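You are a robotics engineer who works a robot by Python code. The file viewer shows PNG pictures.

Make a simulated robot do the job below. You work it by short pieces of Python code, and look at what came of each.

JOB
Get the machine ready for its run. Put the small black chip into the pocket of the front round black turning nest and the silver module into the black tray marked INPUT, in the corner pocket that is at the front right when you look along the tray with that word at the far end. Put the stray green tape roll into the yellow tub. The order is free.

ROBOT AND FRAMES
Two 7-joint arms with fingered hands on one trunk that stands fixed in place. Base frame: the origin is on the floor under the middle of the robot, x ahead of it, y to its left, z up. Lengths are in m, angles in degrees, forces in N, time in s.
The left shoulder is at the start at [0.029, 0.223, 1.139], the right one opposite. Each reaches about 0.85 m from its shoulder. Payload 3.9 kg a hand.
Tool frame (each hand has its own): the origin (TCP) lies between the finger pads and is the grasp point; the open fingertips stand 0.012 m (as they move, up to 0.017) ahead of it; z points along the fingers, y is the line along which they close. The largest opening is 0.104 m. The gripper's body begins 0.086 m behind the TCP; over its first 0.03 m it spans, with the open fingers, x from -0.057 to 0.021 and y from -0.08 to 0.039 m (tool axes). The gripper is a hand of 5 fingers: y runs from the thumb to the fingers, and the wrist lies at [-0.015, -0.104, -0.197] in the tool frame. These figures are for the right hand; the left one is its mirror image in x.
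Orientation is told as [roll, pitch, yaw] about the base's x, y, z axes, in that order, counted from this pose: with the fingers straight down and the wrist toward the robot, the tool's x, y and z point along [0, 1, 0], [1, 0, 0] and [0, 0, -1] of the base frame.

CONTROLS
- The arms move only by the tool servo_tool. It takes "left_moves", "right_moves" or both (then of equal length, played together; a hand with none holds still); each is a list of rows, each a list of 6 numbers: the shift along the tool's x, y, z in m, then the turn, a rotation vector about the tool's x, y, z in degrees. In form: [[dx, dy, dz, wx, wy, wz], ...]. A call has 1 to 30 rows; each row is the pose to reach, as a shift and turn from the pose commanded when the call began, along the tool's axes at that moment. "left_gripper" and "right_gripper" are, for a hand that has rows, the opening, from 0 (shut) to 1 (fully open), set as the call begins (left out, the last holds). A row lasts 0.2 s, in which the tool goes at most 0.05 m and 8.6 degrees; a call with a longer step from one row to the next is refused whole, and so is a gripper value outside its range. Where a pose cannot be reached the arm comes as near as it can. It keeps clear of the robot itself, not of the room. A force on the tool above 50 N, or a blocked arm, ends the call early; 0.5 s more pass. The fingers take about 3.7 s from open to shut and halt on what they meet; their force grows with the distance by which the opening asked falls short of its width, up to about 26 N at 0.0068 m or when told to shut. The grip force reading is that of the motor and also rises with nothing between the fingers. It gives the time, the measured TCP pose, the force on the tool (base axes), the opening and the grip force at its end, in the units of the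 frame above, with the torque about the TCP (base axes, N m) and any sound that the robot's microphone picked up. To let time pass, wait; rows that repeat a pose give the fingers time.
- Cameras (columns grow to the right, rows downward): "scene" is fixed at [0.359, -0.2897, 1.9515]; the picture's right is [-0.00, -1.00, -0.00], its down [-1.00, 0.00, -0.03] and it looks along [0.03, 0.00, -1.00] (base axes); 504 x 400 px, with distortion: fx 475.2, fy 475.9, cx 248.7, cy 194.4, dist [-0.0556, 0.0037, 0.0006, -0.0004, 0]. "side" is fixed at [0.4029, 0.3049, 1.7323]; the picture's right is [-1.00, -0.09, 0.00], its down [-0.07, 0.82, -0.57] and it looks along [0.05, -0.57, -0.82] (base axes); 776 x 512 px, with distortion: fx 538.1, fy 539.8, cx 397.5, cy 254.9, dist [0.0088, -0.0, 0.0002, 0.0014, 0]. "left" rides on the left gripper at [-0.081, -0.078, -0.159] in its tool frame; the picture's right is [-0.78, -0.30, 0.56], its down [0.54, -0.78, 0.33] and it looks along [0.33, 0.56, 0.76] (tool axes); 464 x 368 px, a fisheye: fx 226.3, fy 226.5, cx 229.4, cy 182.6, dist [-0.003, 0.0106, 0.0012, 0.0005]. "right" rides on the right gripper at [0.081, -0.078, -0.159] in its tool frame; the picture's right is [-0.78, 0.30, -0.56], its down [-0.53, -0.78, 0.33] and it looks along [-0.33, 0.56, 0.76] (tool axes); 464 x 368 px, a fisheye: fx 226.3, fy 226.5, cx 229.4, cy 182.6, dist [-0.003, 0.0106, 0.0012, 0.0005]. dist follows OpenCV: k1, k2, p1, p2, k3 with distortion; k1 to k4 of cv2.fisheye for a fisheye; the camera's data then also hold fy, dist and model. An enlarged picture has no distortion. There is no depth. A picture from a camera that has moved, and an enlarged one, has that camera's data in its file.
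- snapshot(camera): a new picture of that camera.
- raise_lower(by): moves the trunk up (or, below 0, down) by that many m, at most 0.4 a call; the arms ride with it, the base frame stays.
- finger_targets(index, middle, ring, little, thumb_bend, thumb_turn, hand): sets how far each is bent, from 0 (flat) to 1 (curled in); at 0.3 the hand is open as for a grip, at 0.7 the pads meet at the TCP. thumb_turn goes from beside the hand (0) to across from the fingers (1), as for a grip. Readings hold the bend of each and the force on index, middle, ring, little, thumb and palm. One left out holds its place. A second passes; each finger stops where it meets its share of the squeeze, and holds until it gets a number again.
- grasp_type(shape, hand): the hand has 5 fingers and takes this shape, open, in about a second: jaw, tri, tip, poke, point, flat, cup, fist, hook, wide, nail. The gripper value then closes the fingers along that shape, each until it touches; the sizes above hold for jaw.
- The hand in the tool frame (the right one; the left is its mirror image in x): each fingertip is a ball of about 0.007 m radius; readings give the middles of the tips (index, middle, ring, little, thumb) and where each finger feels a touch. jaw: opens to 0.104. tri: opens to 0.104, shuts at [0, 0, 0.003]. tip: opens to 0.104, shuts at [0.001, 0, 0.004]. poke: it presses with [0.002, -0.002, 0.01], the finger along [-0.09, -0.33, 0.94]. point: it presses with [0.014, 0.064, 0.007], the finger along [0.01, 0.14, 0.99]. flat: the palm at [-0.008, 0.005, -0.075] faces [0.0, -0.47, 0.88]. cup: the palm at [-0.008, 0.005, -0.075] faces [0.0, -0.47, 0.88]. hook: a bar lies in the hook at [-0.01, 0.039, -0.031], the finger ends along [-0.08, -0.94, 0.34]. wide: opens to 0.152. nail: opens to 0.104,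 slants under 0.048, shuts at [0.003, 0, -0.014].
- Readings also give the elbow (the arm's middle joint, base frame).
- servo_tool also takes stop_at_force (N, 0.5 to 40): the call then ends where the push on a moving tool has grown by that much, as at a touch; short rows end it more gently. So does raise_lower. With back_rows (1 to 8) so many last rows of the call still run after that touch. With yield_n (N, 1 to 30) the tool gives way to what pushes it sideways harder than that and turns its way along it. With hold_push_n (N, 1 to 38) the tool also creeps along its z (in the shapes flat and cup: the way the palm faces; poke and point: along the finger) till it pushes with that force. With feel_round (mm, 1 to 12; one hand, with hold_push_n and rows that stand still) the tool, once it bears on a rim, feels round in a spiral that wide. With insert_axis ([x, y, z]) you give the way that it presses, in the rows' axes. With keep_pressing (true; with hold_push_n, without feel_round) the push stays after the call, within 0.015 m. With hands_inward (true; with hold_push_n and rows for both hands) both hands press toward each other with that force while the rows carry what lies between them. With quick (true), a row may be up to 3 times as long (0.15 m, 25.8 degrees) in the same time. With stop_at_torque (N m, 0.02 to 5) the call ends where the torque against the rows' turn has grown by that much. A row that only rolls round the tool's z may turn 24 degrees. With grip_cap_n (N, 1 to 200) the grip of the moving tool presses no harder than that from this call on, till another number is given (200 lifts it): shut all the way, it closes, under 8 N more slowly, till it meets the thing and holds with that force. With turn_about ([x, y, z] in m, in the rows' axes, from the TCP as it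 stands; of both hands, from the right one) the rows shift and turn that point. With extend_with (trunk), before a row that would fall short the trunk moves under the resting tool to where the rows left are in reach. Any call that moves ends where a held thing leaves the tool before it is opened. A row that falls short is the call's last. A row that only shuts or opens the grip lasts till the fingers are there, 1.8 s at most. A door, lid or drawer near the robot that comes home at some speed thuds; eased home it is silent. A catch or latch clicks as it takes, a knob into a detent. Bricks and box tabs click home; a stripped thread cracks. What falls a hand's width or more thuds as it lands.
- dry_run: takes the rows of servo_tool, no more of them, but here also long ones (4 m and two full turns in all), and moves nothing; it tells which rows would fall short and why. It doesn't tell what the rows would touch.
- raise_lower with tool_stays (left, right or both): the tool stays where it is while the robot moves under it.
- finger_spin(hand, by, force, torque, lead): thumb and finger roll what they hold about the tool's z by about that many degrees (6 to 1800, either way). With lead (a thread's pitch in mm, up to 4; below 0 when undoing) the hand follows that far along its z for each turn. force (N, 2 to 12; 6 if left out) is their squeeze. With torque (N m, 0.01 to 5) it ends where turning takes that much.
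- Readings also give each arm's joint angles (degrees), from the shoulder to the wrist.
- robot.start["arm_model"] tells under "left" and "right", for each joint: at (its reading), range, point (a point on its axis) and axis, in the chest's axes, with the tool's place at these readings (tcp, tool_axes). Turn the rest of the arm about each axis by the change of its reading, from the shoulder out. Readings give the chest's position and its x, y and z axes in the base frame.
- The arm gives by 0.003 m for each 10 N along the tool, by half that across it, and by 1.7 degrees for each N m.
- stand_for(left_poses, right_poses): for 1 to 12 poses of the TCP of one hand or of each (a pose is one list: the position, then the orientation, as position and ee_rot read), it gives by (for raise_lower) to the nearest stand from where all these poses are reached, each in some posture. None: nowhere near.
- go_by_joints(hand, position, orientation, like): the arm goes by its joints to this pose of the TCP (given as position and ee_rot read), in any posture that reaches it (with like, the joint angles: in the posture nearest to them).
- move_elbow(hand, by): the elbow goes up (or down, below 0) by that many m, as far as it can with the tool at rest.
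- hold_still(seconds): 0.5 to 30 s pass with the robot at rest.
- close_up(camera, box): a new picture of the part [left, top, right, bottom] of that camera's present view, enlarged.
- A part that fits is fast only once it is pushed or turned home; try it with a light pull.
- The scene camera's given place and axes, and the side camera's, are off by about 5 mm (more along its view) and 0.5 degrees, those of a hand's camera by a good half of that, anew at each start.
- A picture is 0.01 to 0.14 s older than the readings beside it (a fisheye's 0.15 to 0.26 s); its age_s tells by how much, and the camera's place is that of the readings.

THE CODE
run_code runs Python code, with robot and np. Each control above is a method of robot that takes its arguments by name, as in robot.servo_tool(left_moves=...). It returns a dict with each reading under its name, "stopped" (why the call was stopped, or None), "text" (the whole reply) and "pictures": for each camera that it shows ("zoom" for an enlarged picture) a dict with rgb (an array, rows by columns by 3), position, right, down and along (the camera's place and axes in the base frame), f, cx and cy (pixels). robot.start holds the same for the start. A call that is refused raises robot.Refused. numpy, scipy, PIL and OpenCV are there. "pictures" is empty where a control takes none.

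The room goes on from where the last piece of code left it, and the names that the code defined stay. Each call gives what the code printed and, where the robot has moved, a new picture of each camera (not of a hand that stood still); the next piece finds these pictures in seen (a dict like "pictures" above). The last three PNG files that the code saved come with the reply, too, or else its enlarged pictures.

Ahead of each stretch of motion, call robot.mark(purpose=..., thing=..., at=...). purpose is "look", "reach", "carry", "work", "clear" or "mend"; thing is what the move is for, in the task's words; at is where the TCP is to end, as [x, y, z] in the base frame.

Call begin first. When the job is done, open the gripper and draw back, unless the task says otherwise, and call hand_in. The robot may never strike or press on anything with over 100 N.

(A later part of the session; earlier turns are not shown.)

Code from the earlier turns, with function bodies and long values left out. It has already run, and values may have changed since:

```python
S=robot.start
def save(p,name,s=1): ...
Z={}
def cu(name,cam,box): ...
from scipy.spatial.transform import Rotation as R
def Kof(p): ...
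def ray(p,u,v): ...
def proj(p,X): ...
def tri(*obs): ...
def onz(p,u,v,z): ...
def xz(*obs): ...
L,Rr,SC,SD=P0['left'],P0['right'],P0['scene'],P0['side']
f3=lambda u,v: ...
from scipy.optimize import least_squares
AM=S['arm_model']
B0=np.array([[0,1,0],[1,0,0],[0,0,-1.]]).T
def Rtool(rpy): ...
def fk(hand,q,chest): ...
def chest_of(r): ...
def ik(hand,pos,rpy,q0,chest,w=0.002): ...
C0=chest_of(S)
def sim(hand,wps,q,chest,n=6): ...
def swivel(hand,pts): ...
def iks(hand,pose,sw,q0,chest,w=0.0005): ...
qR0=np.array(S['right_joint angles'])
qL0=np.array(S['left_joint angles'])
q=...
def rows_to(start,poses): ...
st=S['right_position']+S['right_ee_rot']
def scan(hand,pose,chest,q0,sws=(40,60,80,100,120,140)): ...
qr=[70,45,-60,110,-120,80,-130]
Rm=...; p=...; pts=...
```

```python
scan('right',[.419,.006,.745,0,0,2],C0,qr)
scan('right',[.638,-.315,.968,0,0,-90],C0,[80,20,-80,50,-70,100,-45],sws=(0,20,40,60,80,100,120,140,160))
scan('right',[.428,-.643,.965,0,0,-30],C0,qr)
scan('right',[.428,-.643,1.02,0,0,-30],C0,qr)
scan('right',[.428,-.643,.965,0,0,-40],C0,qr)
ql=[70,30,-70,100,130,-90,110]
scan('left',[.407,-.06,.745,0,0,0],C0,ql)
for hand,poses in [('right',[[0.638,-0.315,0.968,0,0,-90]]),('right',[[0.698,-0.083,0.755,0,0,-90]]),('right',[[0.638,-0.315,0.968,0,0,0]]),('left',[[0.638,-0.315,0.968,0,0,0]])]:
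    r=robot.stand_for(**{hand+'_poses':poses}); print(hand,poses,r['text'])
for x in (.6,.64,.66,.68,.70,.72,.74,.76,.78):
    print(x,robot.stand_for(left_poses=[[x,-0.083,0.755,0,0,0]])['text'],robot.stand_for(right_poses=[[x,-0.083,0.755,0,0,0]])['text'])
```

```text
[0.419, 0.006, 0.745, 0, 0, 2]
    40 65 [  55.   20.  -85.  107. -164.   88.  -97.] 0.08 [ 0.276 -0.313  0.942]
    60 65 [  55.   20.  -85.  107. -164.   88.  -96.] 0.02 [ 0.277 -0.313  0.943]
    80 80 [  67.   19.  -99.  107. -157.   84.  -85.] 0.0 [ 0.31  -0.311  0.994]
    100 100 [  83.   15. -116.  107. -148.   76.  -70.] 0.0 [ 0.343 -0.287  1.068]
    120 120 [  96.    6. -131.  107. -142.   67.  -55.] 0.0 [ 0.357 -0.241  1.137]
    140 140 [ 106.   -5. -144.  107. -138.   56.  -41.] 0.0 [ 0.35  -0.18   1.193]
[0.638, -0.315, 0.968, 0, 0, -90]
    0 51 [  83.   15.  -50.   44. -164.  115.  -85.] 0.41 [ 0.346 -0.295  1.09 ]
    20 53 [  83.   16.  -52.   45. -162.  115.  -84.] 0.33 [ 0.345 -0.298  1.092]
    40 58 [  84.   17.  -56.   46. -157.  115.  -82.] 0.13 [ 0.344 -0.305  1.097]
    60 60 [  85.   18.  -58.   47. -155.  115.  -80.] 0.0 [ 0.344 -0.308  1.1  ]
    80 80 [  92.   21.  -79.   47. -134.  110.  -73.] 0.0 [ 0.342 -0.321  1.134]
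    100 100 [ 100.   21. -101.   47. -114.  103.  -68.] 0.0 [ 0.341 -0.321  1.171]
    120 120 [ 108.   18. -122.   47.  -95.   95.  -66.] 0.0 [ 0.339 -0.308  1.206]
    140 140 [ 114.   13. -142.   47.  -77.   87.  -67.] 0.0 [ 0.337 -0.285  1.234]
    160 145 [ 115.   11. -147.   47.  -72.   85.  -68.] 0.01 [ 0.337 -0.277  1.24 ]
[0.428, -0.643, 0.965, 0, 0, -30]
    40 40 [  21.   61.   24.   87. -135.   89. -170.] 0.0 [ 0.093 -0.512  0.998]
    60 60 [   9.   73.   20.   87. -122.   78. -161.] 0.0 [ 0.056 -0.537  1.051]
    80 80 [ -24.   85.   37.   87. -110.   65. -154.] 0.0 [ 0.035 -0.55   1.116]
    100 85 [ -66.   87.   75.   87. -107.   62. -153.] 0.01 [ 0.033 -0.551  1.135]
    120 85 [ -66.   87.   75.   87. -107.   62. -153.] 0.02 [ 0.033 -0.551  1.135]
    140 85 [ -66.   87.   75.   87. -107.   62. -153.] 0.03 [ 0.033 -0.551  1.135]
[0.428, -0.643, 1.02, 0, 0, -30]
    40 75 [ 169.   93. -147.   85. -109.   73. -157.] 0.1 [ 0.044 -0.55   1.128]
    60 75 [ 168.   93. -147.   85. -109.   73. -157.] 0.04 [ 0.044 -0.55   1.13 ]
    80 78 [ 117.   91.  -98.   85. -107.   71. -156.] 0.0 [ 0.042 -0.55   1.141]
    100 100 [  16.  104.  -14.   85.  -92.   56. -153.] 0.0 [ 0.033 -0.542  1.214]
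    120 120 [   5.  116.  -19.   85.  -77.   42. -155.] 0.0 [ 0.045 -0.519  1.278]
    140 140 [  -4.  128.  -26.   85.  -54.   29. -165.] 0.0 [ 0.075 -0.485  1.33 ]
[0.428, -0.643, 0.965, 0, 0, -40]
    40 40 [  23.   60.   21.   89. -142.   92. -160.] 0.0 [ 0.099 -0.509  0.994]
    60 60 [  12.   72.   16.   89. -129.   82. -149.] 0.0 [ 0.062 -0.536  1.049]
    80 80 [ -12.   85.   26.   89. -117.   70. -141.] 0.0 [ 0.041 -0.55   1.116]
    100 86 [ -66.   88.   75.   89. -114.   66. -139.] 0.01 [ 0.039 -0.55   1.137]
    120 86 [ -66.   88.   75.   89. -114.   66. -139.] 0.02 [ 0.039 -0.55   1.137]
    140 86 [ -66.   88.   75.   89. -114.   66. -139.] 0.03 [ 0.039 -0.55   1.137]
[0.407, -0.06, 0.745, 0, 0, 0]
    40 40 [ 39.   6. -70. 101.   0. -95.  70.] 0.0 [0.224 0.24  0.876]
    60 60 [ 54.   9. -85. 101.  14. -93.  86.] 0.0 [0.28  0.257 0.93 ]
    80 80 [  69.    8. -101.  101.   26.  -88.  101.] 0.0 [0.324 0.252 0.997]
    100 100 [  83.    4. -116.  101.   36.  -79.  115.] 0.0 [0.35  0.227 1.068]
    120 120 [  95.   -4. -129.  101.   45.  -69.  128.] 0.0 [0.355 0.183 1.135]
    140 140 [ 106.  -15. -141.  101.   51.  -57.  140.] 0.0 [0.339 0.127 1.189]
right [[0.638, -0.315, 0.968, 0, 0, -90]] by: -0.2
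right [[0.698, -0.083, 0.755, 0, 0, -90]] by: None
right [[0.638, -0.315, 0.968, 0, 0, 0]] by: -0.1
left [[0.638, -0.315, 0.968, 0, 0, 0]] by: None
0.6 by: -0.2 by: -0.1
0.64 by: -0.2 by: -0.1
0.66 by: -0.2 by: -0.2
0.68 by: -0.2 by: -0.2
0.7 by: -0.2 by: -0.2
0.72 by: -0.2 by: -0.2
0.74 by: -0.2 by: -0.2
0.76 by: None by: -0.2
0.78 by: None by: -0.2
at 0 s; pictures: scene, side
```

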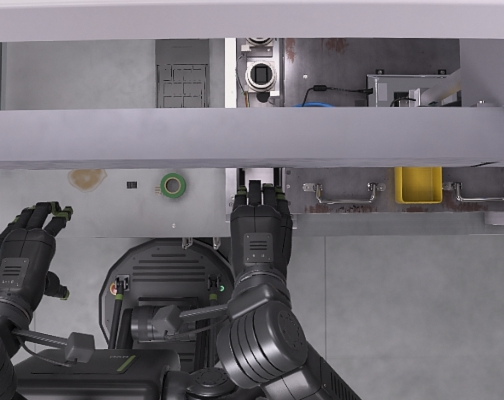

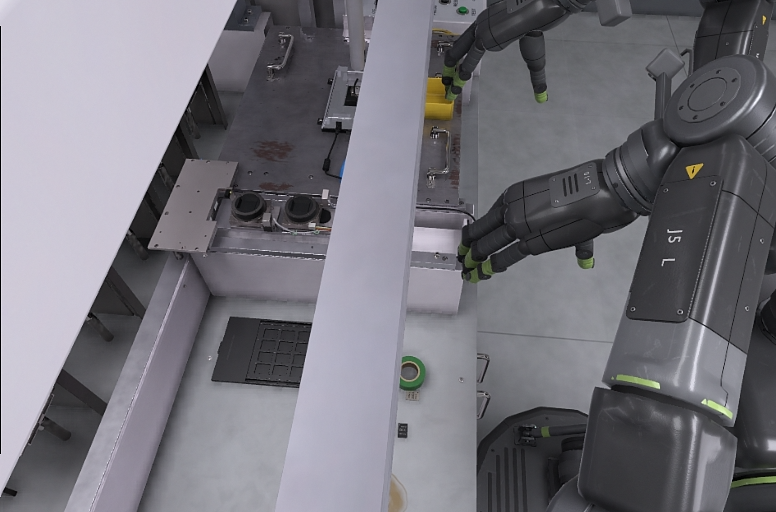

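```python
print('channel corner',onz(SD,459,316,.7525),onz(SD,462,270,.936),tri((L,*f3(1203,540)),(Rr,*f3(375,693)),(SD,462,270)))
print('end plate',tri((L,*f3(1288,475)),(Rr,*f3(497,778))))
print('handle',tri((SC,*f3(975,604)),(SD,447,168)))
print('rear wall',onz(SD,212,296,.7525),'sensor',tri((Z['sc_nest'],314,303),(Z['sd_nest'],676,166)),tri((Z['sc_nest'],169,78),(Z['sd_nest'],339,295)))
BOX={'header':([.417,-1,1.27],[.478,.6,1.40]),'channel':([.33,-.385,.75],[.9,-.235,.945]),'deck':([.288,-1,0],[1,.5,.7525]),'updeck':([.35,-1,.75],[.85,-.385,.952]),'handle':([.365,-.56,.95],[.41,-.43,.995]),'tub':([.37,-.686,.95],[.485,-.6,.993]),'hose':([.46,-.5,.93],[.59,-.205,.985]),'fix':([.49,-.8,.95],[.64,-.53,1.03])}
def bd(p,b): return np.linalg.norm(np.maximum(0,np.maximum(np.array(b[0])-p,p-np.array(b[1]))))
def clear(hand,q,chest):
    p,Rm,pts=fk(hand,q,chest);best=(9,'')
    for n,a,b in (('upper',pts[1],pts[3]),('fore0',pts[3],pts[4]),('fore',pts[4],pts[5])):
        for t in np.linspace(0,1,12):
            for k,bx in BOX.items(): best=min(best,(round(bd(a+(b-a)*t,bx),3),n+'-'+k))
    return best
def sim(hand,wps,q,chest,n=6):
    q=np.array(q,float)
    for a,b in zip(wps[:-1],wps[1:]):
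        cl=(9,'');em=0
        for t in np.linspace(0,1,n+1)[1:]:
            x=np.array(a)*(1-t)+np.array(b)*t
            q,e=ik(hand,x[:3],x[3:],q,chest);cl=min(cl,clear(hand,q,chest));em=max(em,e)
        pts=fk(hand,q,chest)[2]
        print(x.round(3),q.round(0),'err',round(em,2),'sw',round(swivel(hand,pts)),pts[3].round(2),cl)
    return q
for tgt,sw in (([.39,-.15,1.03,0,0,-10],95),):
    q1,e=iks('right',np.array(tgt),sw,np.array(qr,float),C0);print(tgt,q1.round(1),e)
    for t in np.linspace(0,1,11):
        p,Rm,pts=fk('right',qR0+(q1-qR0)*t,C0);print('  ',p.round(3),'tips',(p+Rm@[0,.074,0]).round(3),'cam',(p+Rm@[.081,-.078,-.159]).round(3),'elb',pts[3].round(3))
    sim('right',[tgt,[.417,-.1,.9,0,0,-15],[.417,-.1,.768,0,0,-15],[.417,-.1,.95,0,0,-15],[.417,-.17,1.02,0,0,-15],[.428,-.643,1.04,0,0,-25],[.428,-.643,.975,0,0,-25]],q1,C0)
```

```text
channel corner [ 0.3255 -0.237   0.7525] [ 0.3371 -0.2279  0.936 ] (array([ 0.3406, -0.2432,  0.9333]), [0.0195, 0.0128, 0.012])
end plate (array([ 0.3306, -0.3349,  0.9673]), [0.0019, 0.0019])
handle (array([ 0.3747, -0.4474,  0.9625]), [0.0006, 0.0006])
rear wall [ 0.8457 -0.237   0.7525] sensor (array([ 0.5967, -0.343 ,  0.9806]), [0.0004, 0.0004]) (array([ 0.6935, -0.2819,  0.9786]), [0.0001, 0.0001])
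[0.39, -0.15, 1.03, 0, 0, -10] [ 112.4   46.9  -89.4  134.7 -107.9   95.7  -84.2] 5.1859382727675696e-05
   [ 0.33  -0.285  1.271] tips [ 0.404 -0.285  1.271] cam [ 0.252 -0.204  1.43 ] elb [ 0.005 -0.472  1.351]
   [ 0.326 -0.339  1.244] tips [ 0.399 -0.352  1.244] cam [ 0.262 -0.266  1.413] elb [-0.014 -0.501  1.306]
   [ 0.326 -0.37   1.206] tips [ 0.397 -0.391  1.202] cam [ 0.274 -0.312  1.385] elb [-0.018 -0.524  1.258]
   [ 0.334 -0.377  1.164] tips [ 0.403 -0.403  1.154] cam [ 0.292 -0.335  1.35 ] elb [-0.006 -0.54   1.212]
   [ 0.347 -0.362  1.125] tips [ 0.415 -0.389  1.11 ] cam [ 0.314 -0.334  1.315] elb [ 0.02  -0.549  1.172]
   [ 0.363 -0.33   1.093] tips [ 0.43  -0.355  1.075] cam [ 0.336 -0.31   1.285] elb [ 0.058 -0.549  1.143]
   [ 0.376 -0.288  1.07 ] tips [ 0.444 -0.31   1.05 ] cam [ 0.354 -0.266  1.262] elb [ 0.102 -0.542  1.128]
   [ 0.385 -0.242  1.054] tips [ 0.454 -0.261  1.035] cam [ 0.362 -0.212  1.245] elb [ 0.149 -0.528  1.129]
   [ 0.388 -0.201  1.043] tips [ 0.459 -0.217  1.028] cam [ 0.358 -0.153  1.229] elb [ 0.193 -0.507  1.145]
   [ 0.389 -0.169  1.035] tips [ 0.461 -0.183  1.026] cam [ 0.345 -0.099  1.212] elb [ 0.23  -0.48   1.175]
   [ 0.39 -0.15  1.03] tips [ 0.463 -0.163  1.03 ] cam [ 0.327 -0.057  1.189] elb [ 0.255 -0.448  1.215]
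[  0.417  -0.1     0.9     0.      0.    -15.   ] [  97.   33. -102.  127. -129.   93.  -69.] err 0.0 sw 97 [ 0.31 -0.39  1.15] (np.float64(0.142), 'fore-header')
[  0.417  -0.1     0.768   0.      0.    -15.   ] [  83.   30. -113.  118. -148.   85.  -63.] err 0.0 sw 98 [ 0.32 -0.37  1.07] (np.float64(0.069), 'fore-channel')
[  0.417  -0.1     0.95    0.      0.    -15.   ] [ 102.   34.  -97.  128. -121.   96.  -72.] err 0.0 sw 97 [ 0.31 -0.39  1.18] (np.float64(0.093), 'fore-channel')
[  0.417  -0.17    1.02    0.      0.    -15.   ] [ 110.   48.  -91.  131. -111.   96.  -85.] err 0.0 sw 94 [ 0.25 -0.45  1.2 ] (np.float64(0.117), 'fore-header')
[  0.428  -0.643   1.04    0.      0.    -25.   ] [ 112.   91.  -90.   82. -103.   72. -164.] err 0.0 sw 76 [ 0.05 -0.55  1.14] (np.float64(0.096), 'fore-header')
[  0.428  -0.643   0.975   0.      0.    -25.   ] [ 107.   93.  -96.   85. -103.   61. -161.] err 0.0 sw 84 [ 0.03 -0.55  1.14] (np.float64(0.1), 'fore-header')
at 0 s; pictures: none, as the robot has not moved
```

```python
ST={}
def upd(r):
    ST.update({k:v for k,v in r.items() if k not in('pictures',)});return r
def pose(h): return np.array(list(ST[h+'_position'])+list(ST[h+'_ee_rot']))
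def show(r,h):
    upd(r);print('stopped:',r['stopped'],'| t',r.get('clock'))
    print({k[len(h)+1:]:v for k,v in r.items() if k.startswith(h)})
    ch=chest_of(ST);q=np.array(ST[h+'_joint angles']);print('swivel',round(swivel(h,fk(h,q,ch)[2])),'clear',clear(h,q,ch),'chest',ch[0],ch[1][0])
upd(S)
tgt=np.array([.39,-.15,1.03,0,0,-10]);q1,e=iks('right',tgt,104,np.array(qr,float),C0);print(q1,e)
robot.mark(purpose='reach',thing='green tape roll',at=[.417,-.1,.768])
show(robot.grasp_type(shape='tri',hand='right'),'right')
r=robot.go_by_joints(hand='right',position=[.39,-.15,1.03],orientation=[0,0,-10],like=[float(x) for x in q1]);show(r,'right');print(r['text'])
```

```text
[ 123.89606173   46.14797849 -101.9399244   134.7338236  -105.023277     87.50182428  -81.80962153] 5.9234694410610694e-05
stopped: None | t 0.9
{'position': [0.328, -0.2875, 1.2708], 'ee_rot': [0.1, -0.1, 0.0], 'force': [-0.1, -1.0, 0.0], 'ft_torque': [-0.03, -0.02, 0.0], 'width': 0.1023, 'grasp_force': 0.0, 'shape': 'tri', 'bend': [0.31, 0.3, 0.92, 0.92, 0.3, 0.97], 'finger forces': [0.0, 0.1, 0.1, 0.0, 0.0, 0.0], 'fingertips': [[0.0099, 0.0577, 0.0028], [-0.0087, 0.0588, 0.0039], [-0.0249, -0.0078, -0.05], [-0.0357, -0.0093, -0.0559], [0.0006, -0.0586, 0.0019]], 'joint angles': [15.0, 128.4, 34.5, 111.0, -57.0, 80.6, -141.8], 'elbow': [0.0035, -0.4725, 1.3512]}
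swivel 103 clear (np.float64(0.204), 'fore-header') chest [-0.0107, -0.0011, 1.1411] [0.9978, 0.0001, -0.0663]
stopped: None | t 5.8
{'position': [0.3901, -0.1514, 1.0297], 'ee_rot': [0.1, 0.1, -9.9], 'force': [-0.2, 1.0, -0.6], 'ft_torque': [0.01, -0.03, 0.0], 'width': 0.1023, 'grasp_force': 0.0, 'shape': 'tri', 'bend': [0.31, 0.3, 0.95, 0.96, 0.3, 0.97], 'finger forces': [0.0, 0.0, 0.0, 0.0, 0.0, 0.0], 'fingertips': [[0.0099, 0.0577, 0.0028], [-0.0087, 0.0588, 0.0039], [-0.0253, -0.0075, -0.0559], [-0.037, -0.0088, -0.0619], [-0.0005, -0.0605, 0.0026]], 'joint angles': [122.2, 46.2, -100.0, 134.7, -105.2, 88.7, -82.0], 'elbow': [0.2429, -0.4436, 1.2531]}
swivel 103 clear (np.float64(0.139), 'fore-header') chest [-0.0104, -0.0021, 1.1415] [0.9977, 0.0001, -0.0671]
clock: 5.8
left_position: [0.3019, -0.0243, 1.2746]
left_ee_rot: [0.0, 0.1, 0.1]
left_force: [0.8, -0.6, -0.6]
left_ft_torque: [0.02, 0.01, 0.01]
left_width: 0.1038
left_grasp_force: 0.0
left_shape: jaw
left_bend: [0.3, 0.3, 0.3, 0.3, 0.3, 0.97]
left_finger forces: [0.0, 0.0, 0.0, 0.1, 0.1, 0.0]
left_fingertips: [[-0.0067, 0.0576, 0.0025], [0.0114, 0.0593, 0.004], [0.0285, 0.0595, -0.0005], [0.0425, 0.0568, -0.0192], [0.0002, -0.0587, 0.002]]
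left_joint angles: [135.2, 10.5, -64.3, 99.3, 99.4, -115.3, 91.9]
left_elbow: [0.2687, 0.2648, 1.3618]
right_position: [0.3901, -0.1514, 1.0297]
right_ee_rot: [0.1, 0.1, -9.9]
right_force: [-0.2, 1.0, -0.6]
right_ft_torque: [0.01, -0.03, 0.0]
right_width: 0.1023
right_grasp_force: 0.0
right_shape: tri
right_bend: [0.31, 0.3, 0.95, 0.96, 0.3, 0.97]
right_finger forces: [0.0, 0.0, 0.0, 0.0, 0.0, 0.0]
right_fingertips: [[0.0099, 0.0577, 0.0028], [-0.0087, 0.0588, 0.0039], [-0.0253, -0.0075, -0.0559], [-0.037, -0.0088, -0.0619], [-0.0005, -0.0605, 0.0026]]
right_joint angles: [122.2, 46.2, -100.0, 134.7, -105.2, 88.7, -82.0]
right_elbow: [0.2429, -0.4436, 1.2531]
trunk travel left (down, up): [-0.257, 0.135]
chest position: [-0.0104, -0.0021, 1.1415]
chest axes: [[0.9977, 0.0001, -0.0671], [0.0, 1.0, 0.001], [0.0671, -0.001, 0.9977]]
at 6 s; pictures: scene, right, side
```

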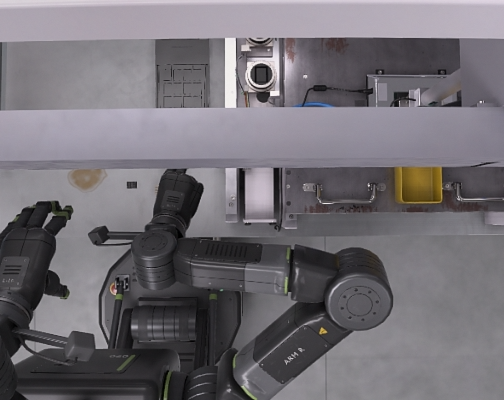

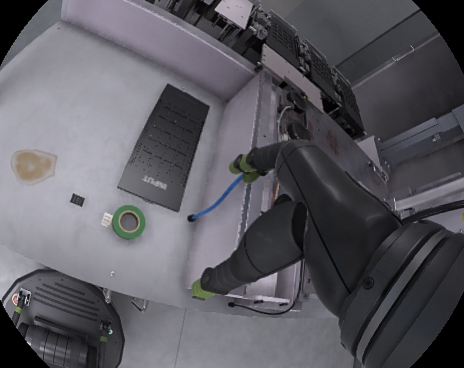

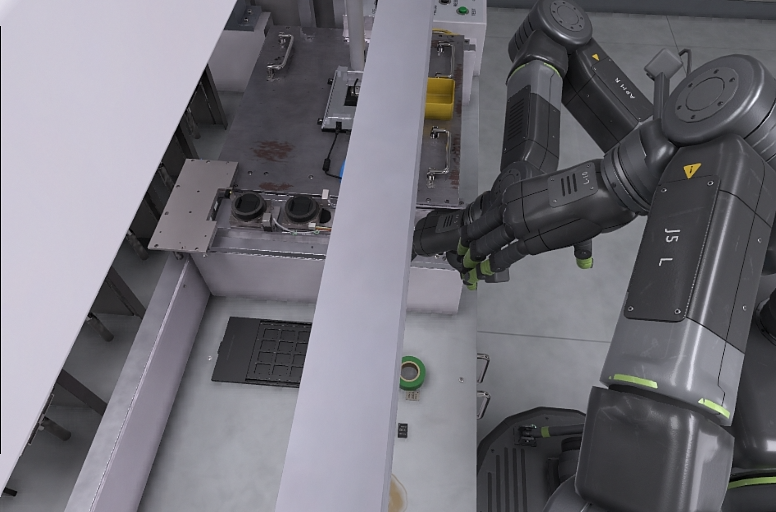

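```python
def cu(name,cam,box):
    Z[name]=dict(robot.close_up(camera=cam,box=[int(round(b)) for b in box])['pictures']['zoom']);Z[name]['cam']=cam
    if cam in('left','right'): Z[name]['pose']=pose(cam)
    return Z[name]
cu('r1_parts','right',[58,178,152,250]);cu('r1_tray','right',[110,78,220,215])
from scipy.ndimage import gaussian_filter1d
def path(start,wps,v=0.035,w=7.0,smooth=1.0,ease=True):
    P=np.array([start]+[np.array(x,float) for x in wps])
    seg=[max(np.linalg.norm(b[:3]-a[:3])/v,np.linalg.norm(b[3:]-a[3:])/w,1e-3) for a,b in zip(P[:-1],P[1:])]
    s=np.r_[0,np.cumsum(seg)];pad=3*smooth
    ss=np.arange(-pad,s[-1]+pad+.02,.02);D=np.array([np.interp(ss,s,P[:,i]) for i in range(6)]).T
    if smooth>0 and len(wps)>1: D=gaussian_filter1d(D,smooth/.02,axis=0,mode='nearest',truncate=3)
    D=np.vstack([P[0],D,P[-1]])
    d=np.maximum(np.linalg.norm(np.diff(D[:,:3],axis=0),axis=1)/v,np.linalg.norm(np.diff(D[:,3:],axis=0),axis=1)/w);c=np.r_[0,np.cumsum(d+1e-12)]
    n=1
    while True:
        prof=np.array([min(1,(i+1)/2.5,(n-i)/3.) if ease else 1 for i in range(n)])
        if prof.sum()>=c[-1]-1e-6: break
        n+=1
    t=np.cumsum(prof)/prof.sum()*c[-1]
    return np.array([np.interp(t,c,D[:,i]) for i in range(6)]).T
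def move(h,wps,v=0.035,w=7.0,grip=None,dry=False,smooth=1.0,ease=True,hold=0,**kw):
    st=pose(h);pp=path(st,wps,v,w,smooth,ease);rows=rows_to(st,pp);rows+= [rows[-1]]*hold
    if dry:
        print(len(rows),robot.dry_run(**{h+'_moves':rows})['text']);return
    a={h+'_moves':rows}
    if grip is not None: a[h+'_gripper']=grip
    r=robot.servo_tool(**a,**kw);show(r,h);return r
move('right',[[.417,-.1,.92,0,0,-15],[.417,-.1,.768,0,0,-15]],dry=True)
r=move('right',[[.417,-.1,.92,0,0,-15],[.417,-.1,.81,0,0,-15]],grip=0.87)
cu('r2_parts','right',[110,130,290,300])
```

```text
10 every row is in reach
right fingertips at the last pose, as now bent (base frame): [[0.476, -0.106, 0.765], [0.472, -0.123, 0.764], [0.404, -0.121, 0.823], [0.399, -0.132, 0.83], [0.359, -0.084, 0.766]]
stopped: None | t 8.0
{'position': [0.4176, -0.0985, 0.8101], 'ee_rot': [-0.2, -0.2, -15.1], 'force': [-0.9, -0.6, 0.3], 'ft_torque': [0.01, 0.01, 0.0], 'width': 0.0902, 'grasp_force': 0.0, 'shape': 'tri', 'bend': [0.35, 0.35, 0.95, 0.96, 0.36, 0.98], 'finger forces': [0.1, 0.0, 0.0, 0.0, 0.0, 0.1], 'fingertips': [[0.0092, 0.0518, 0.0037], [-0.0087, 0.0513, 0.0043], [-0.0253, -0.0075, -0.0559], [-0.0362, -0.0081, -0.0622], [-0.0004, -0.0528, 0.0026]], 'joint angles': [94.8, 27.5, -118.4, 122.1, -139.1, 83.9, -58.3], 'elbow': [0.326, -0.3594, 1.1341], "joints allow a turn about the tool's z of": [270.0, -70.0]}
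swivel 107 clear (np.float64(0.119), 'fore-channel') chest [-0.0099, -0.0016, 1.1414] [0.9977, 0.0, -0.0676]
at 8 s; pictures: scene, right, side, 064_zoom.png, 065_zoom.png, 068_zoom.png
```

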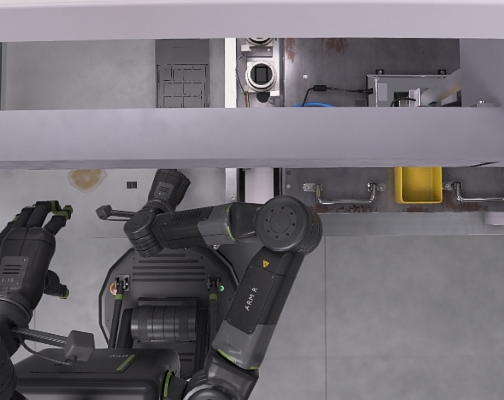

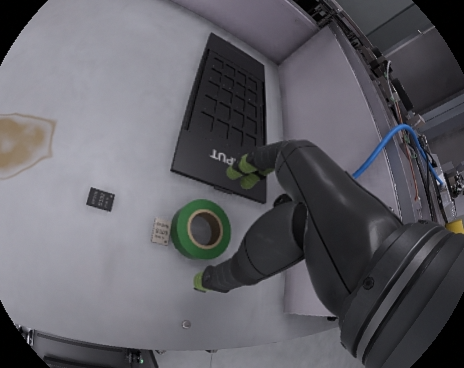

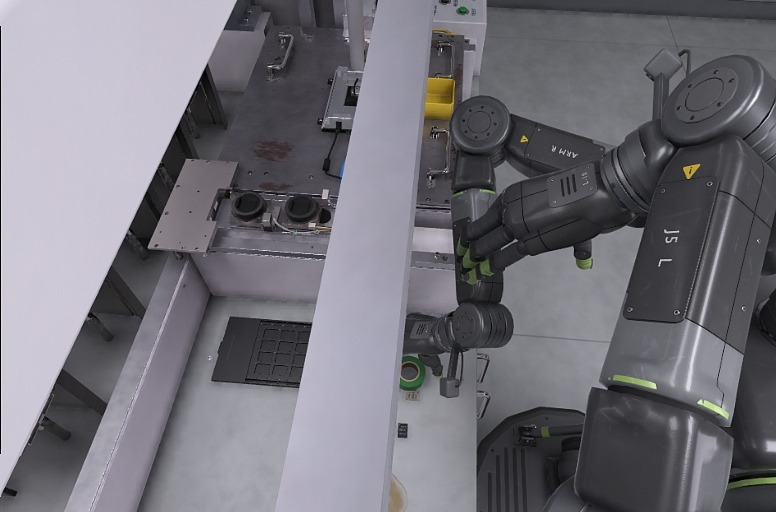

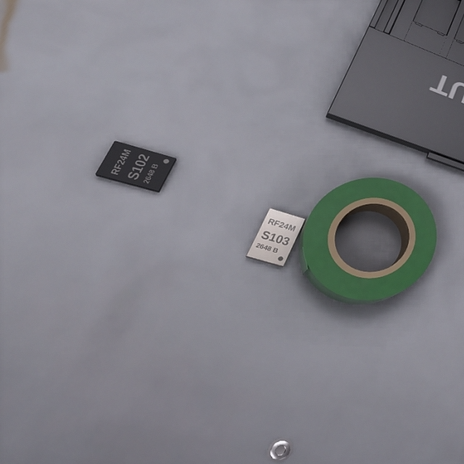

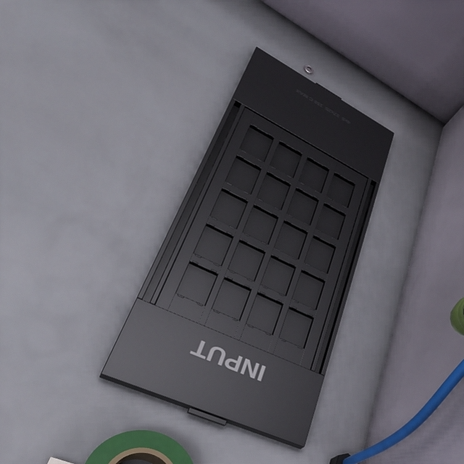

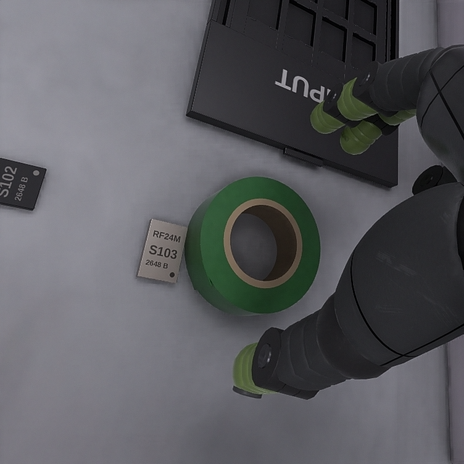

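```python
a,b=Z['r1_parts'],Z['r2_parts']
print('mod dot',tri((a,280.5,259),(b,172.5,274.5)),tri((Z['sc_mod'],161,272.5),(Z['sd_cm'],413,77)))
print('chip dot',tri((a,166,161),(b,36,173)),tri((Z['sc_chip'],301,159.5),(Z['sd_cm'],252,361.5)))
print('tape',tri((a,371.5,238),(b,263,243.5)))
print('tray NL',tri((a,327,114),(b,187,111)),'tab',onz(b,284,154,.76),onz(b,322,166,.76))
for p in [(223,240),(303,247),(265,199),(262,288)]: print(onz(b,*p,.772))
cu('r2_chip','right',[78,178,122,222]);cu('r2_tray','right',[185,30,280,125]);cu('r2_mod','right',[140,210,184,254])
```

```text
mod dot (array([ 0.4005, -0.0643,  0.7611]), [0.0009, 0.0009]) (array([ 0.398 , -0.0654,  0.7557]), [0.0006, 0.0006])
chip dot (array([ 0.4281, -0.0024,  0.7634]), [0.0017, 0.0017]) (array([ 0.4263, -0.0024,  0.7558]), [0.0008, 0.0008])
tape (array([ 0.4198, -0.0986,  0.7726]), [0.0014, 0.0014])
tray NL (array([ 0.4802, -0.0555,  0.7551]), [0.0014, 0.0014]) tab [ 0.4717 -0.1105  0.76  ] [ 0.4726 -0.1352  0.76  ]
[ 0.4158 -0.0796  0.772 ]
[ 0.4215 -0.1204  0.772 ]
[ 0.4395 -0.097   0.772 ]
[ 0.3992 -0.1014  0.772 ]
at 8 s; pictures: 070_zoom.png, 071_zoom.png, 072_zoom.png
```

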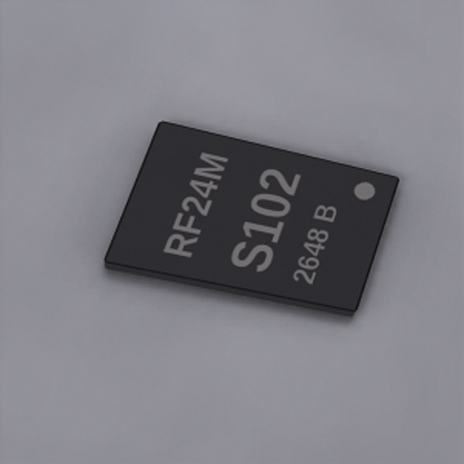

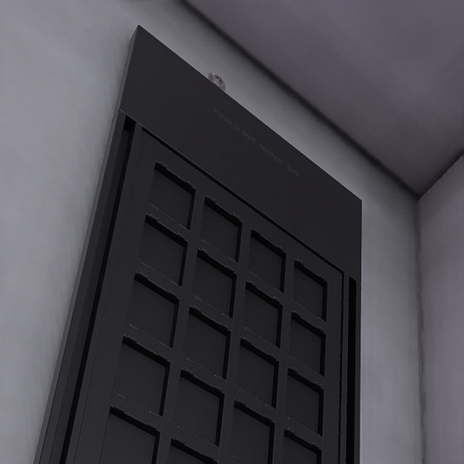

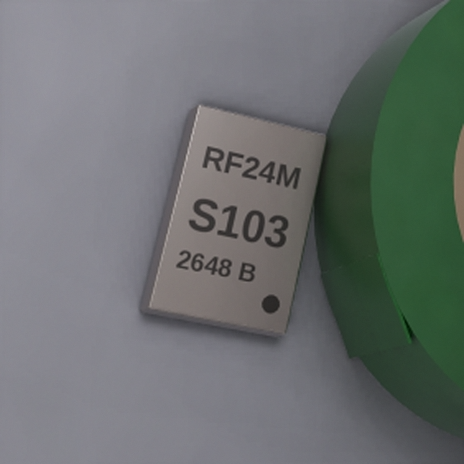

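```python
r=move('right',[[.4183,-.0997,.768,0,0,-15]],v=0.015,grip=0.77,stop_at_force=6)
def grip(h,g,n=1,**kw):
    r=robot.servo_tool(**{h+'_moves':[[0]*6]*n,h+'_gripper':g},**kw);show(r,h);return r
if not r['stopped']:
    cu('r3_chip','right',[40,120,130,210])
    r=grip('right',0.0,grip_cap_n=12)
cu('r3_grip','right',[150,140,290,280])
```

```text
stopped: None | t 10.3
{'position': [0.4188, -0.0994, 0.7677], 'ee_rot': [0.3, 0.0, -15.1], 'force': [-0.8, 0.3, -0.7], 'ft_torque': [0.0, -0.06, 0.01], 'width': 0.0788, 'grasp_force': 0.1, 'shape': 'tri', 'bend': [0.39, 0.39, 0.95, 0.96, 0.4, 0.99], 'finger forces': [0.0, 0.0, 0.0, 0.0, 0.1, 0.0], 'fingertips': [[0.0095, 0.0469, 0.0027], [-0.0091, 0.0468, 0.0052], [-0.0243, -0.0072, -0.056], [-0.0366, -0.0083, -0.0621], [-0.0003, -0.0477, 0.0031]], 'joint angles': [89.7, 26.6, -121.1, 118.2, -144.9, 81.1, -56.4], 'elbow': [0.3276, -0.3524, 1.1113], "joints allow a turn about the tool's z of": [280.0, -80.0]}
swivel 107 clear (np.float64(0.085), 'fore-channel') chest [-0.0099, -0.0016, 1.1414] [0.9977, 0.0, -0.0676]
stopped: None | t 12.3
{'position': [0.419, -0.0995, 0.7679], 'ee_rot': [0.3, 0.0, -15.2], 'force': [-0.1, 0.3, 0.1], 'mean force': [0.07, -0.07, -0.17], 'ft_torque': [-0.01, 0.01, 0.01], 'width': 0.054, 'grasp_force': 12.2, 'shape': 'tri', 'bend': [0.49, 0.49, 0.99, 1.0, 0.5, 1.0], 'finger forces': [4.9, 5.9, 0.0, 0.0, 10.4, 0.0], 'fingertips': [[0.0087, 0.0351, 0.0037], [-0.0089, 0.0346, 0.0035], [-0.0243, -0.0071, -0.0612], [-0.0353, -0.0066, -0.0672], [-0.0002, -0.0345, 0.0031]], 'touch': [[0.0072, 0.03, 0.0037], [-0.0082, 0.0309, 0.004], None, None, [-0.0005, -0.0302, 0.004]], 'joint angles': [89.7, 26.6, -121.1, 118.2, -144.9, 81.2, -56.4], 'elbow': [0.3276, -0.3524, 1.1113], "joints allow a turn about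 the tool's z of": [280.0, -80.0]}
swivel 107 clear (np.float64(0.085), 'fore-channel') chest [-0.0099, -0.0016, 1.1414] [0.9977, 0.0, -0.0676]
at 12 s; pictures: scene, right, side, 074_zoom.png, 076_zoom.png
```

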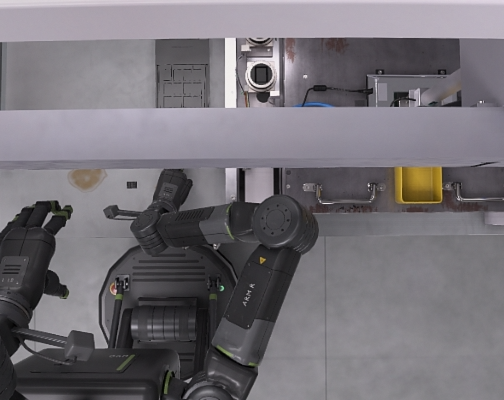

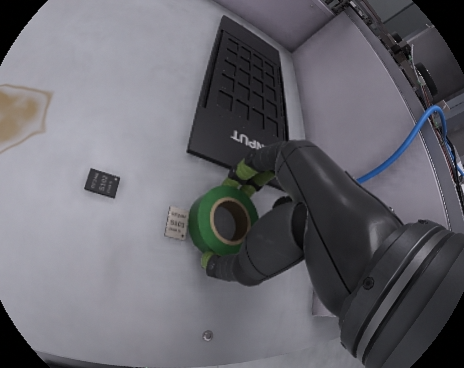

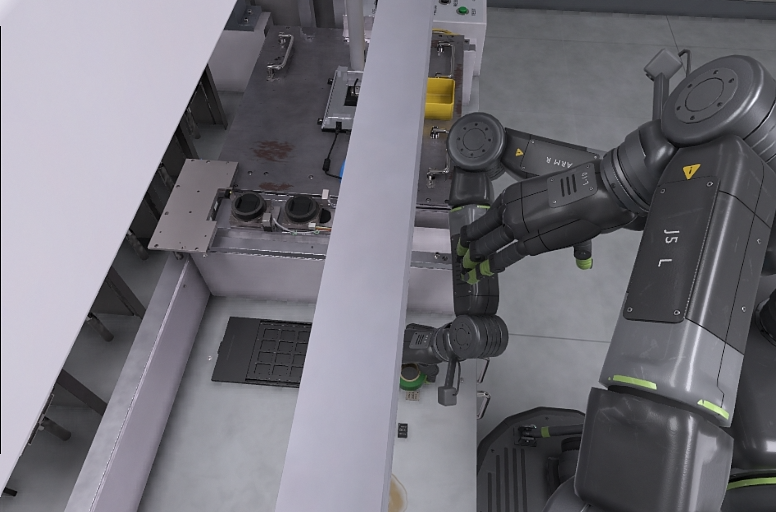

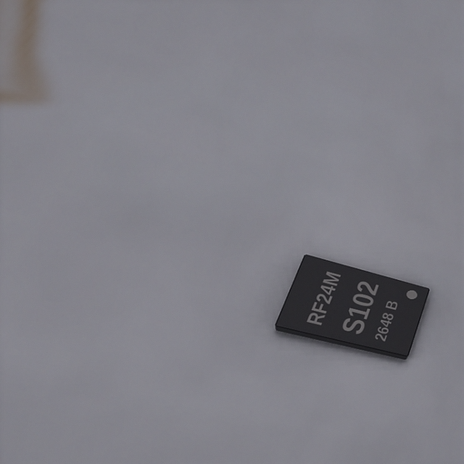

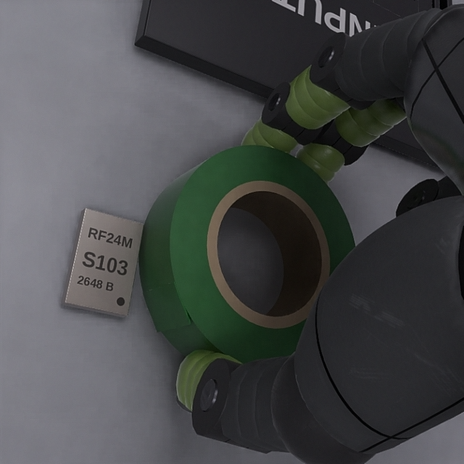

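```python
for z in (.97,.99,1.01): print('black hose foot',onz(Z['l_tub'],386,226,z),'fixture corner',onz(Z['l_tub'],266,362,.955))
print(tri((Z['l_tub'],386,226),(SC,*f3(1320,318))))
a=Z['sc_tub']
for p in [(134,100),(335,100),(240,263)]: print(onz(a,*p,0.993))
W=[[.417,-.102,.83,0,0,-15],[.41,-.11,1.0,0,0,-15],[.41,-.2,1.04,0,0,-15],[.415,-.56,1.04,0,0,-25],[.424,-.643,1.03,0,0,-25]]
move('right',W,v=.042,dry=True)
sim('right',[pose('right')]+W+[[.427,-.643,.972,0,0,-25]],ST['right_joint angles'],chest_of(ST));
cu('r3_mod','right',[152,200,198,246]);cu('r3_chip2','right',[78,160,126,208]);cu('r3_tray','right',[195,10,295,110])
```

```text
black hose foot [ 0.5705 -0.7179  0.97  ] fixture corner [ 0.5066 -0.5468  0.955 ]
black hose foot [ 0.5555 -0.6915  0.99  ] fixture corner [ 0.5066 -0.5468  0.955 ]
black hose foot [ 0.5406 -0.665   1.01  ] fixture corner [ 0.5066 -0.5468  0.955 ]
(array([ 0.5631, -0.687 ,  0.9899]), [0.0088, 0.0088])
[ 0.4376 -0.6004  0.993 ]
[ 0.4376 -0.6835  0.993 ]
[ 0.3701 -0.6435  0.993 ]
20 every row is in reach
right fingertips at the last pose, as now bent (base frame): [[0.461, -0.649, 1.028], [0.453, -0.666, 1.028], [0.409, -0.662, 1.093], [0.404, -0.672, 1.099], [0.394, -0.628, 1.029]]
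[  0.417  -0.102   0.83    0.      0.    -15.   ] [  97.   29. -117.  124. -137.   84.  -60.] err 0.0 sw 107 [ 0.32 -0.37  1.15] (np.float64(0.093), 'fore-channel')
[  0.41  -0.11   1.     0.     0.   -15.  ] [ 117.   35. -102.  129. -110.   91.  -72.] err 0.0 sw 105 [ 0.29 -0.4   1.24] (np.float64(0.116), 'fore-header')
[  0.41  -0.2    1.04   0.     0.   -15.  ] [ 122.   54. -100.  132. -106.   90.  -88.] err 0.0 sw 99 [ 0.21 -0.48  1.24] (np.float64(0.116), 'fore-header')
[  0.415  -0.56    1.04    0.      0.    -25.   ] [ 125.   94. -101.  102. -108.   78. -148.] err 0.0 sw 75 [ 0.03 -0.55  1.13] (np.float64(0.108), 'fore-header')
[  0.424  -0.643   1.03    0.      0.    -25.   ] [ 124.   92. -103.   84. -103.   71. -163.] err 0.0 sw 76 [ 0.04 -0.55  1.14] (np.float64(0.103), 'fore-header')
[  0.427  -0.643   0.972   0.      0.    -25.   ] [ 119.   94. -108.   86. -104.   62. -161.] err 0.0 sw 84 [ 0.03 -0.55  1.13] (np.float64(0.107), 'fore-header')
at 12 s; pictures: scene, side, 079_zoom.png, 080_zoom.png, 081_zoom.png
```

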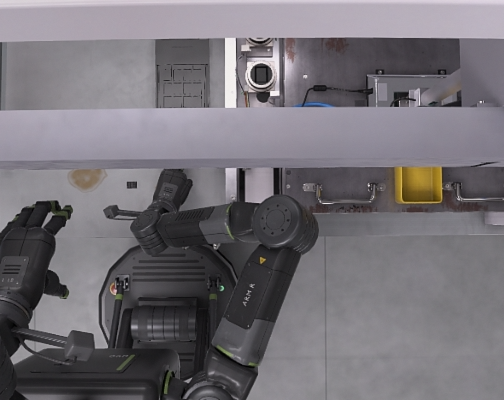

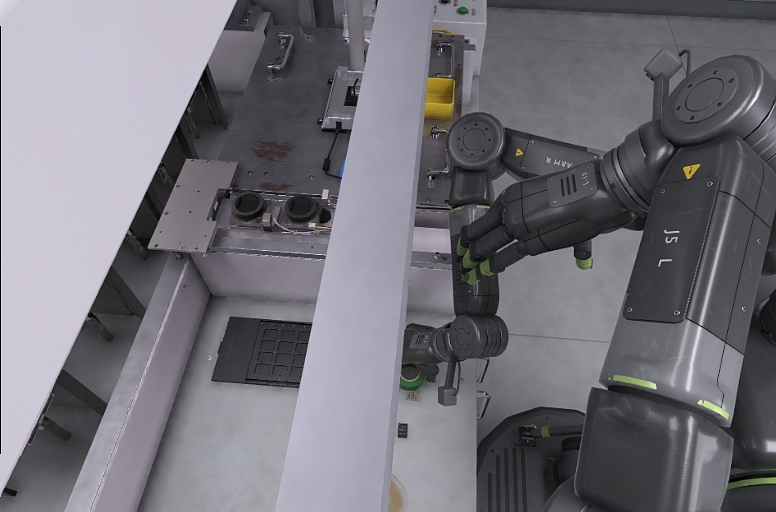

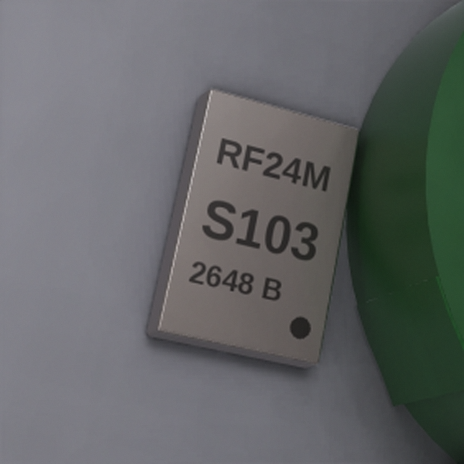

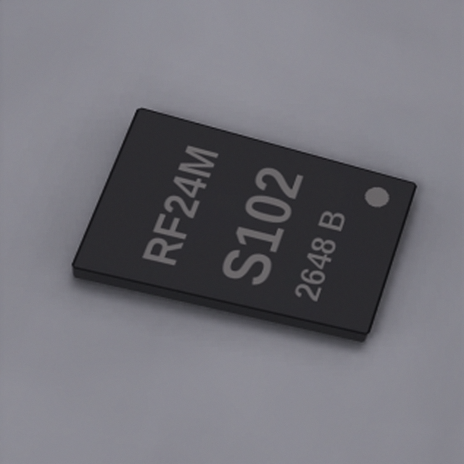

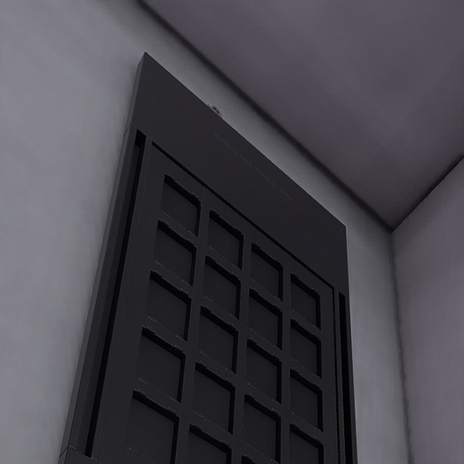

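```python
robot.mark(purpose='carry',thing='green tape roll',at=[.427,-.642,.97])
W[-1]=[.425,-.642,1.025,0,0,-25]
r=move('right',W,v=.042)
cu('r4_tub','right',[130,140,290,300]);cu('sd_tub4','side',[400,40,500,140]);cu('sc_mod2','scene',[144,176,172,198])
```

```text
stopped: None | t 16.7
{'position': [0.4259, -0.6425, 1.0251], 'ee_rot': [-0.2, 0.3, -24.7], 'force': [0.2, 0.3, -0.2], 'ft_torque': [0.03, -0.03, 0.0], 'width': 0.0534, 'grasp_force': 12.5, 'shape': 'tri', 'bend': [0.49, 0.49, 1.0, 1.0, 0.5, 1.0], 'finger forces': [5.4, 6.3, 0.1, 0.0, 11.2, 0.0], 'fingertips': [[0.0087, 0.0351, 0.0037], [-0.0089, 0.0346, 0.0035], [-0.025, -0.0045, -0.0648], [-0.0368, -0.0062, -0.0704], [-0.0002, -0.0345, 0.0031]], 'touch': [[0.0071, 0.03, 0.0039], [-0.0079, 0.0301, 0.0043], None, None, [-0.0012, -0.03, 0.0027]], 'joint angles': [115.4, 91.5, -95.1, 84.2, -103.2, 71.2, -162.6], 'elbow': [0.0379, -0.5501, 1.1436], "joints allow a turn about the tool's z of": [130.0, 0.0]}
swivel 77 clear (np.float64(0.102), 'fore-header') chest [-0.0109, -0.0035, 1.1414] [0.9977, 0.0001, -0.0671]
at 17 s; pictures: scene, right, side, 084_zoom.png, 085_zoom.png, 086_zoom.png
```

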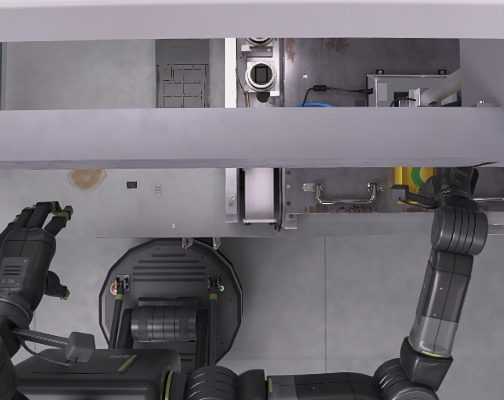

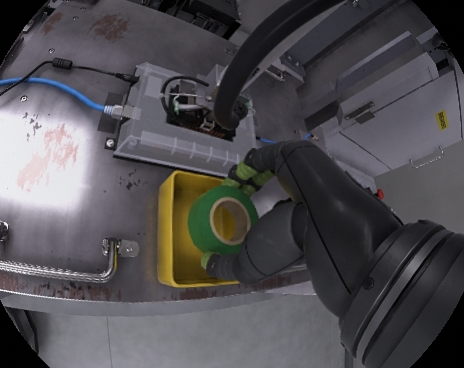

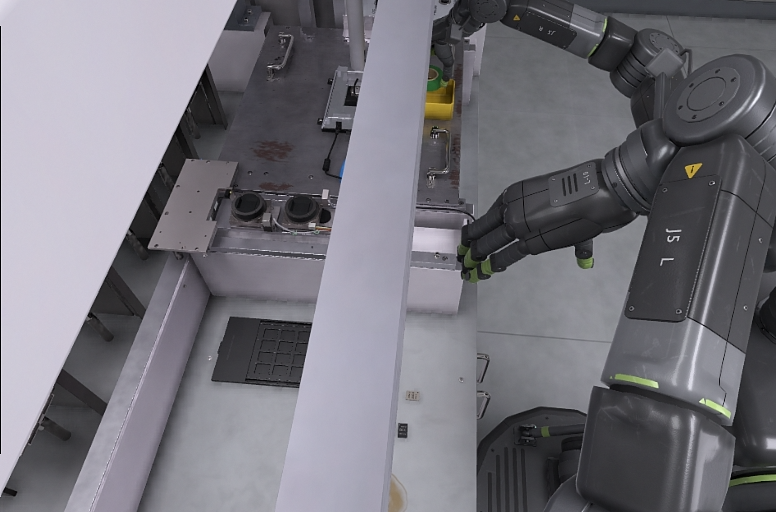

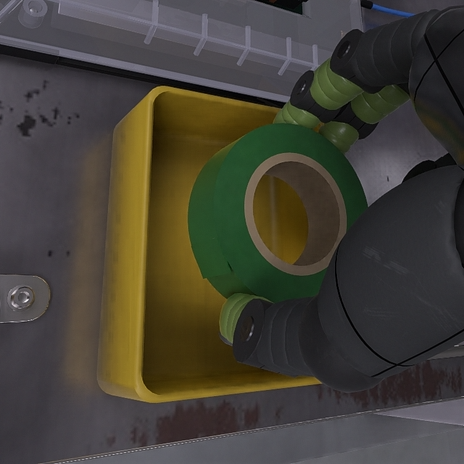

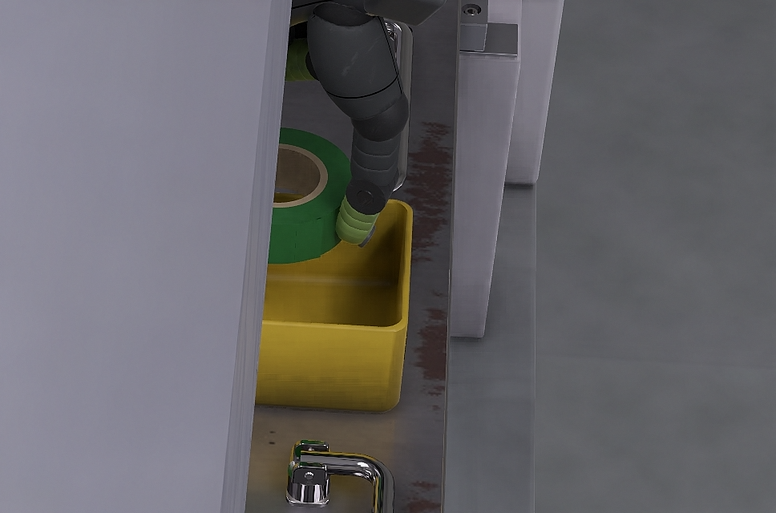

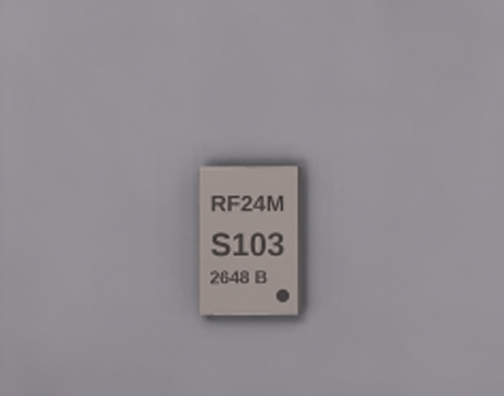

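```python
a=Z['r4_tub']
for p in [(152,110),(140,370),(180,91),(270,104),(170,397),(300,383)]: print(p,onz(a,*p,.993))
print('screw',tri((a,21,297),(Z['sd_tub4'],309,475)))
print('tape',onz(a,296,214,1.0291))
```

```text
(152, 110) [ 0.4719 -0.6048  0.993 ]
(140, 370) [ 0.3816 -0.6043  0.993 ]
(180, 91) [ 0.482 -0.616  0.993]
(270, 104) [ 0.4842 -0.658   0.993 ]
(170, 397) [ 0.3728 -0.6148  0.993 ]
(300, 383) [ 0.3726 -0.6661  0.993 ]
screw (array([ 0.4063, -0.5757,  0.9356]), [0.0026, 0.0026])
tape [ 0.4276 -0.6436  1.0291]
at 17 s; pictures: none, as the robot has not moved
```

```python
r=move('right',[[.4225,-.6408,1.008,0,0,-25],[.4225,-.6408,.964,0,0,-25]],v=.008,smooth=.5,stop_at_force=3);print(r['text'][:300])
cu('r5_tub','right',[130,120,300,300]);cu('sd_tub5','side',[400,50,490,130])
```

```text
stopped: None | t 19.6
{'position': [0.4226, -0.64, 0.9667], 'ee_rot': [0.1, -0.2, -24.8], 'force': [1.0, 0.6, 1.8], 'ft_torque': [0.01, 0.06, -0.01], 'width': 0.0534, 'grasp_force': 11.8, 'shape': 'tri', 'bend': [0.49, 0.49, 1.0, 1.0, 0.5, 1.0], 'finger forces': [5.4, 6.5, 0.0, 0.1, 11.3, 0.0], 'fingertips': [[0.0087, 0.0351, 0.0037], [-0.0089, 0.0346, 0.0035], [-0.025, -0.0045, -0.0648], [-0.0368, -0.0062, -0.0704], [-0.0002, -0.0345, 0.0031]], 'touch': [[0.0066, 0.0294, 0.0038], [-0.0075, 0.0297, 0.0036], None, None, [-0.0016, -0.0302, 0.0026]], 'joint angles': [109.1, 94.4, -99.2, 87.4, -103.7, 60.6, -159.5], 'elbow': [0.0267, -0.5507, 1.1346], "joints allow a turn about the tool's z of": [140.0, 0.0]}
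swivel 85 clear (np.float64(0.142), 'fore-header') chest [-0.0112, -0.0032, 1.1415] [0.9978, 0.0002, -0.0668]
clock: 19.6
left_position: [0.2999, -0.0238, 1.276]
left_ee_rot: [0.0, 0.0, 0.1]
left_force: [0.9, 0.8, -0.7]
left_ft_torque: [-0.03, -0.02, -0.01]
left_width: 0.1038
left_grasp_force: 0.1
left_shape: jaw
left_bend: [0.3, 0.3, 0.3, 0.3, 0.3, 0.97]
left_finger forces: [0.1, 0.1, 0.0, 0.0, 0.0, 0.1]
l
at 20 s; pictures: scene, right, side, 089_zoom.png, 090_zoom.png
```

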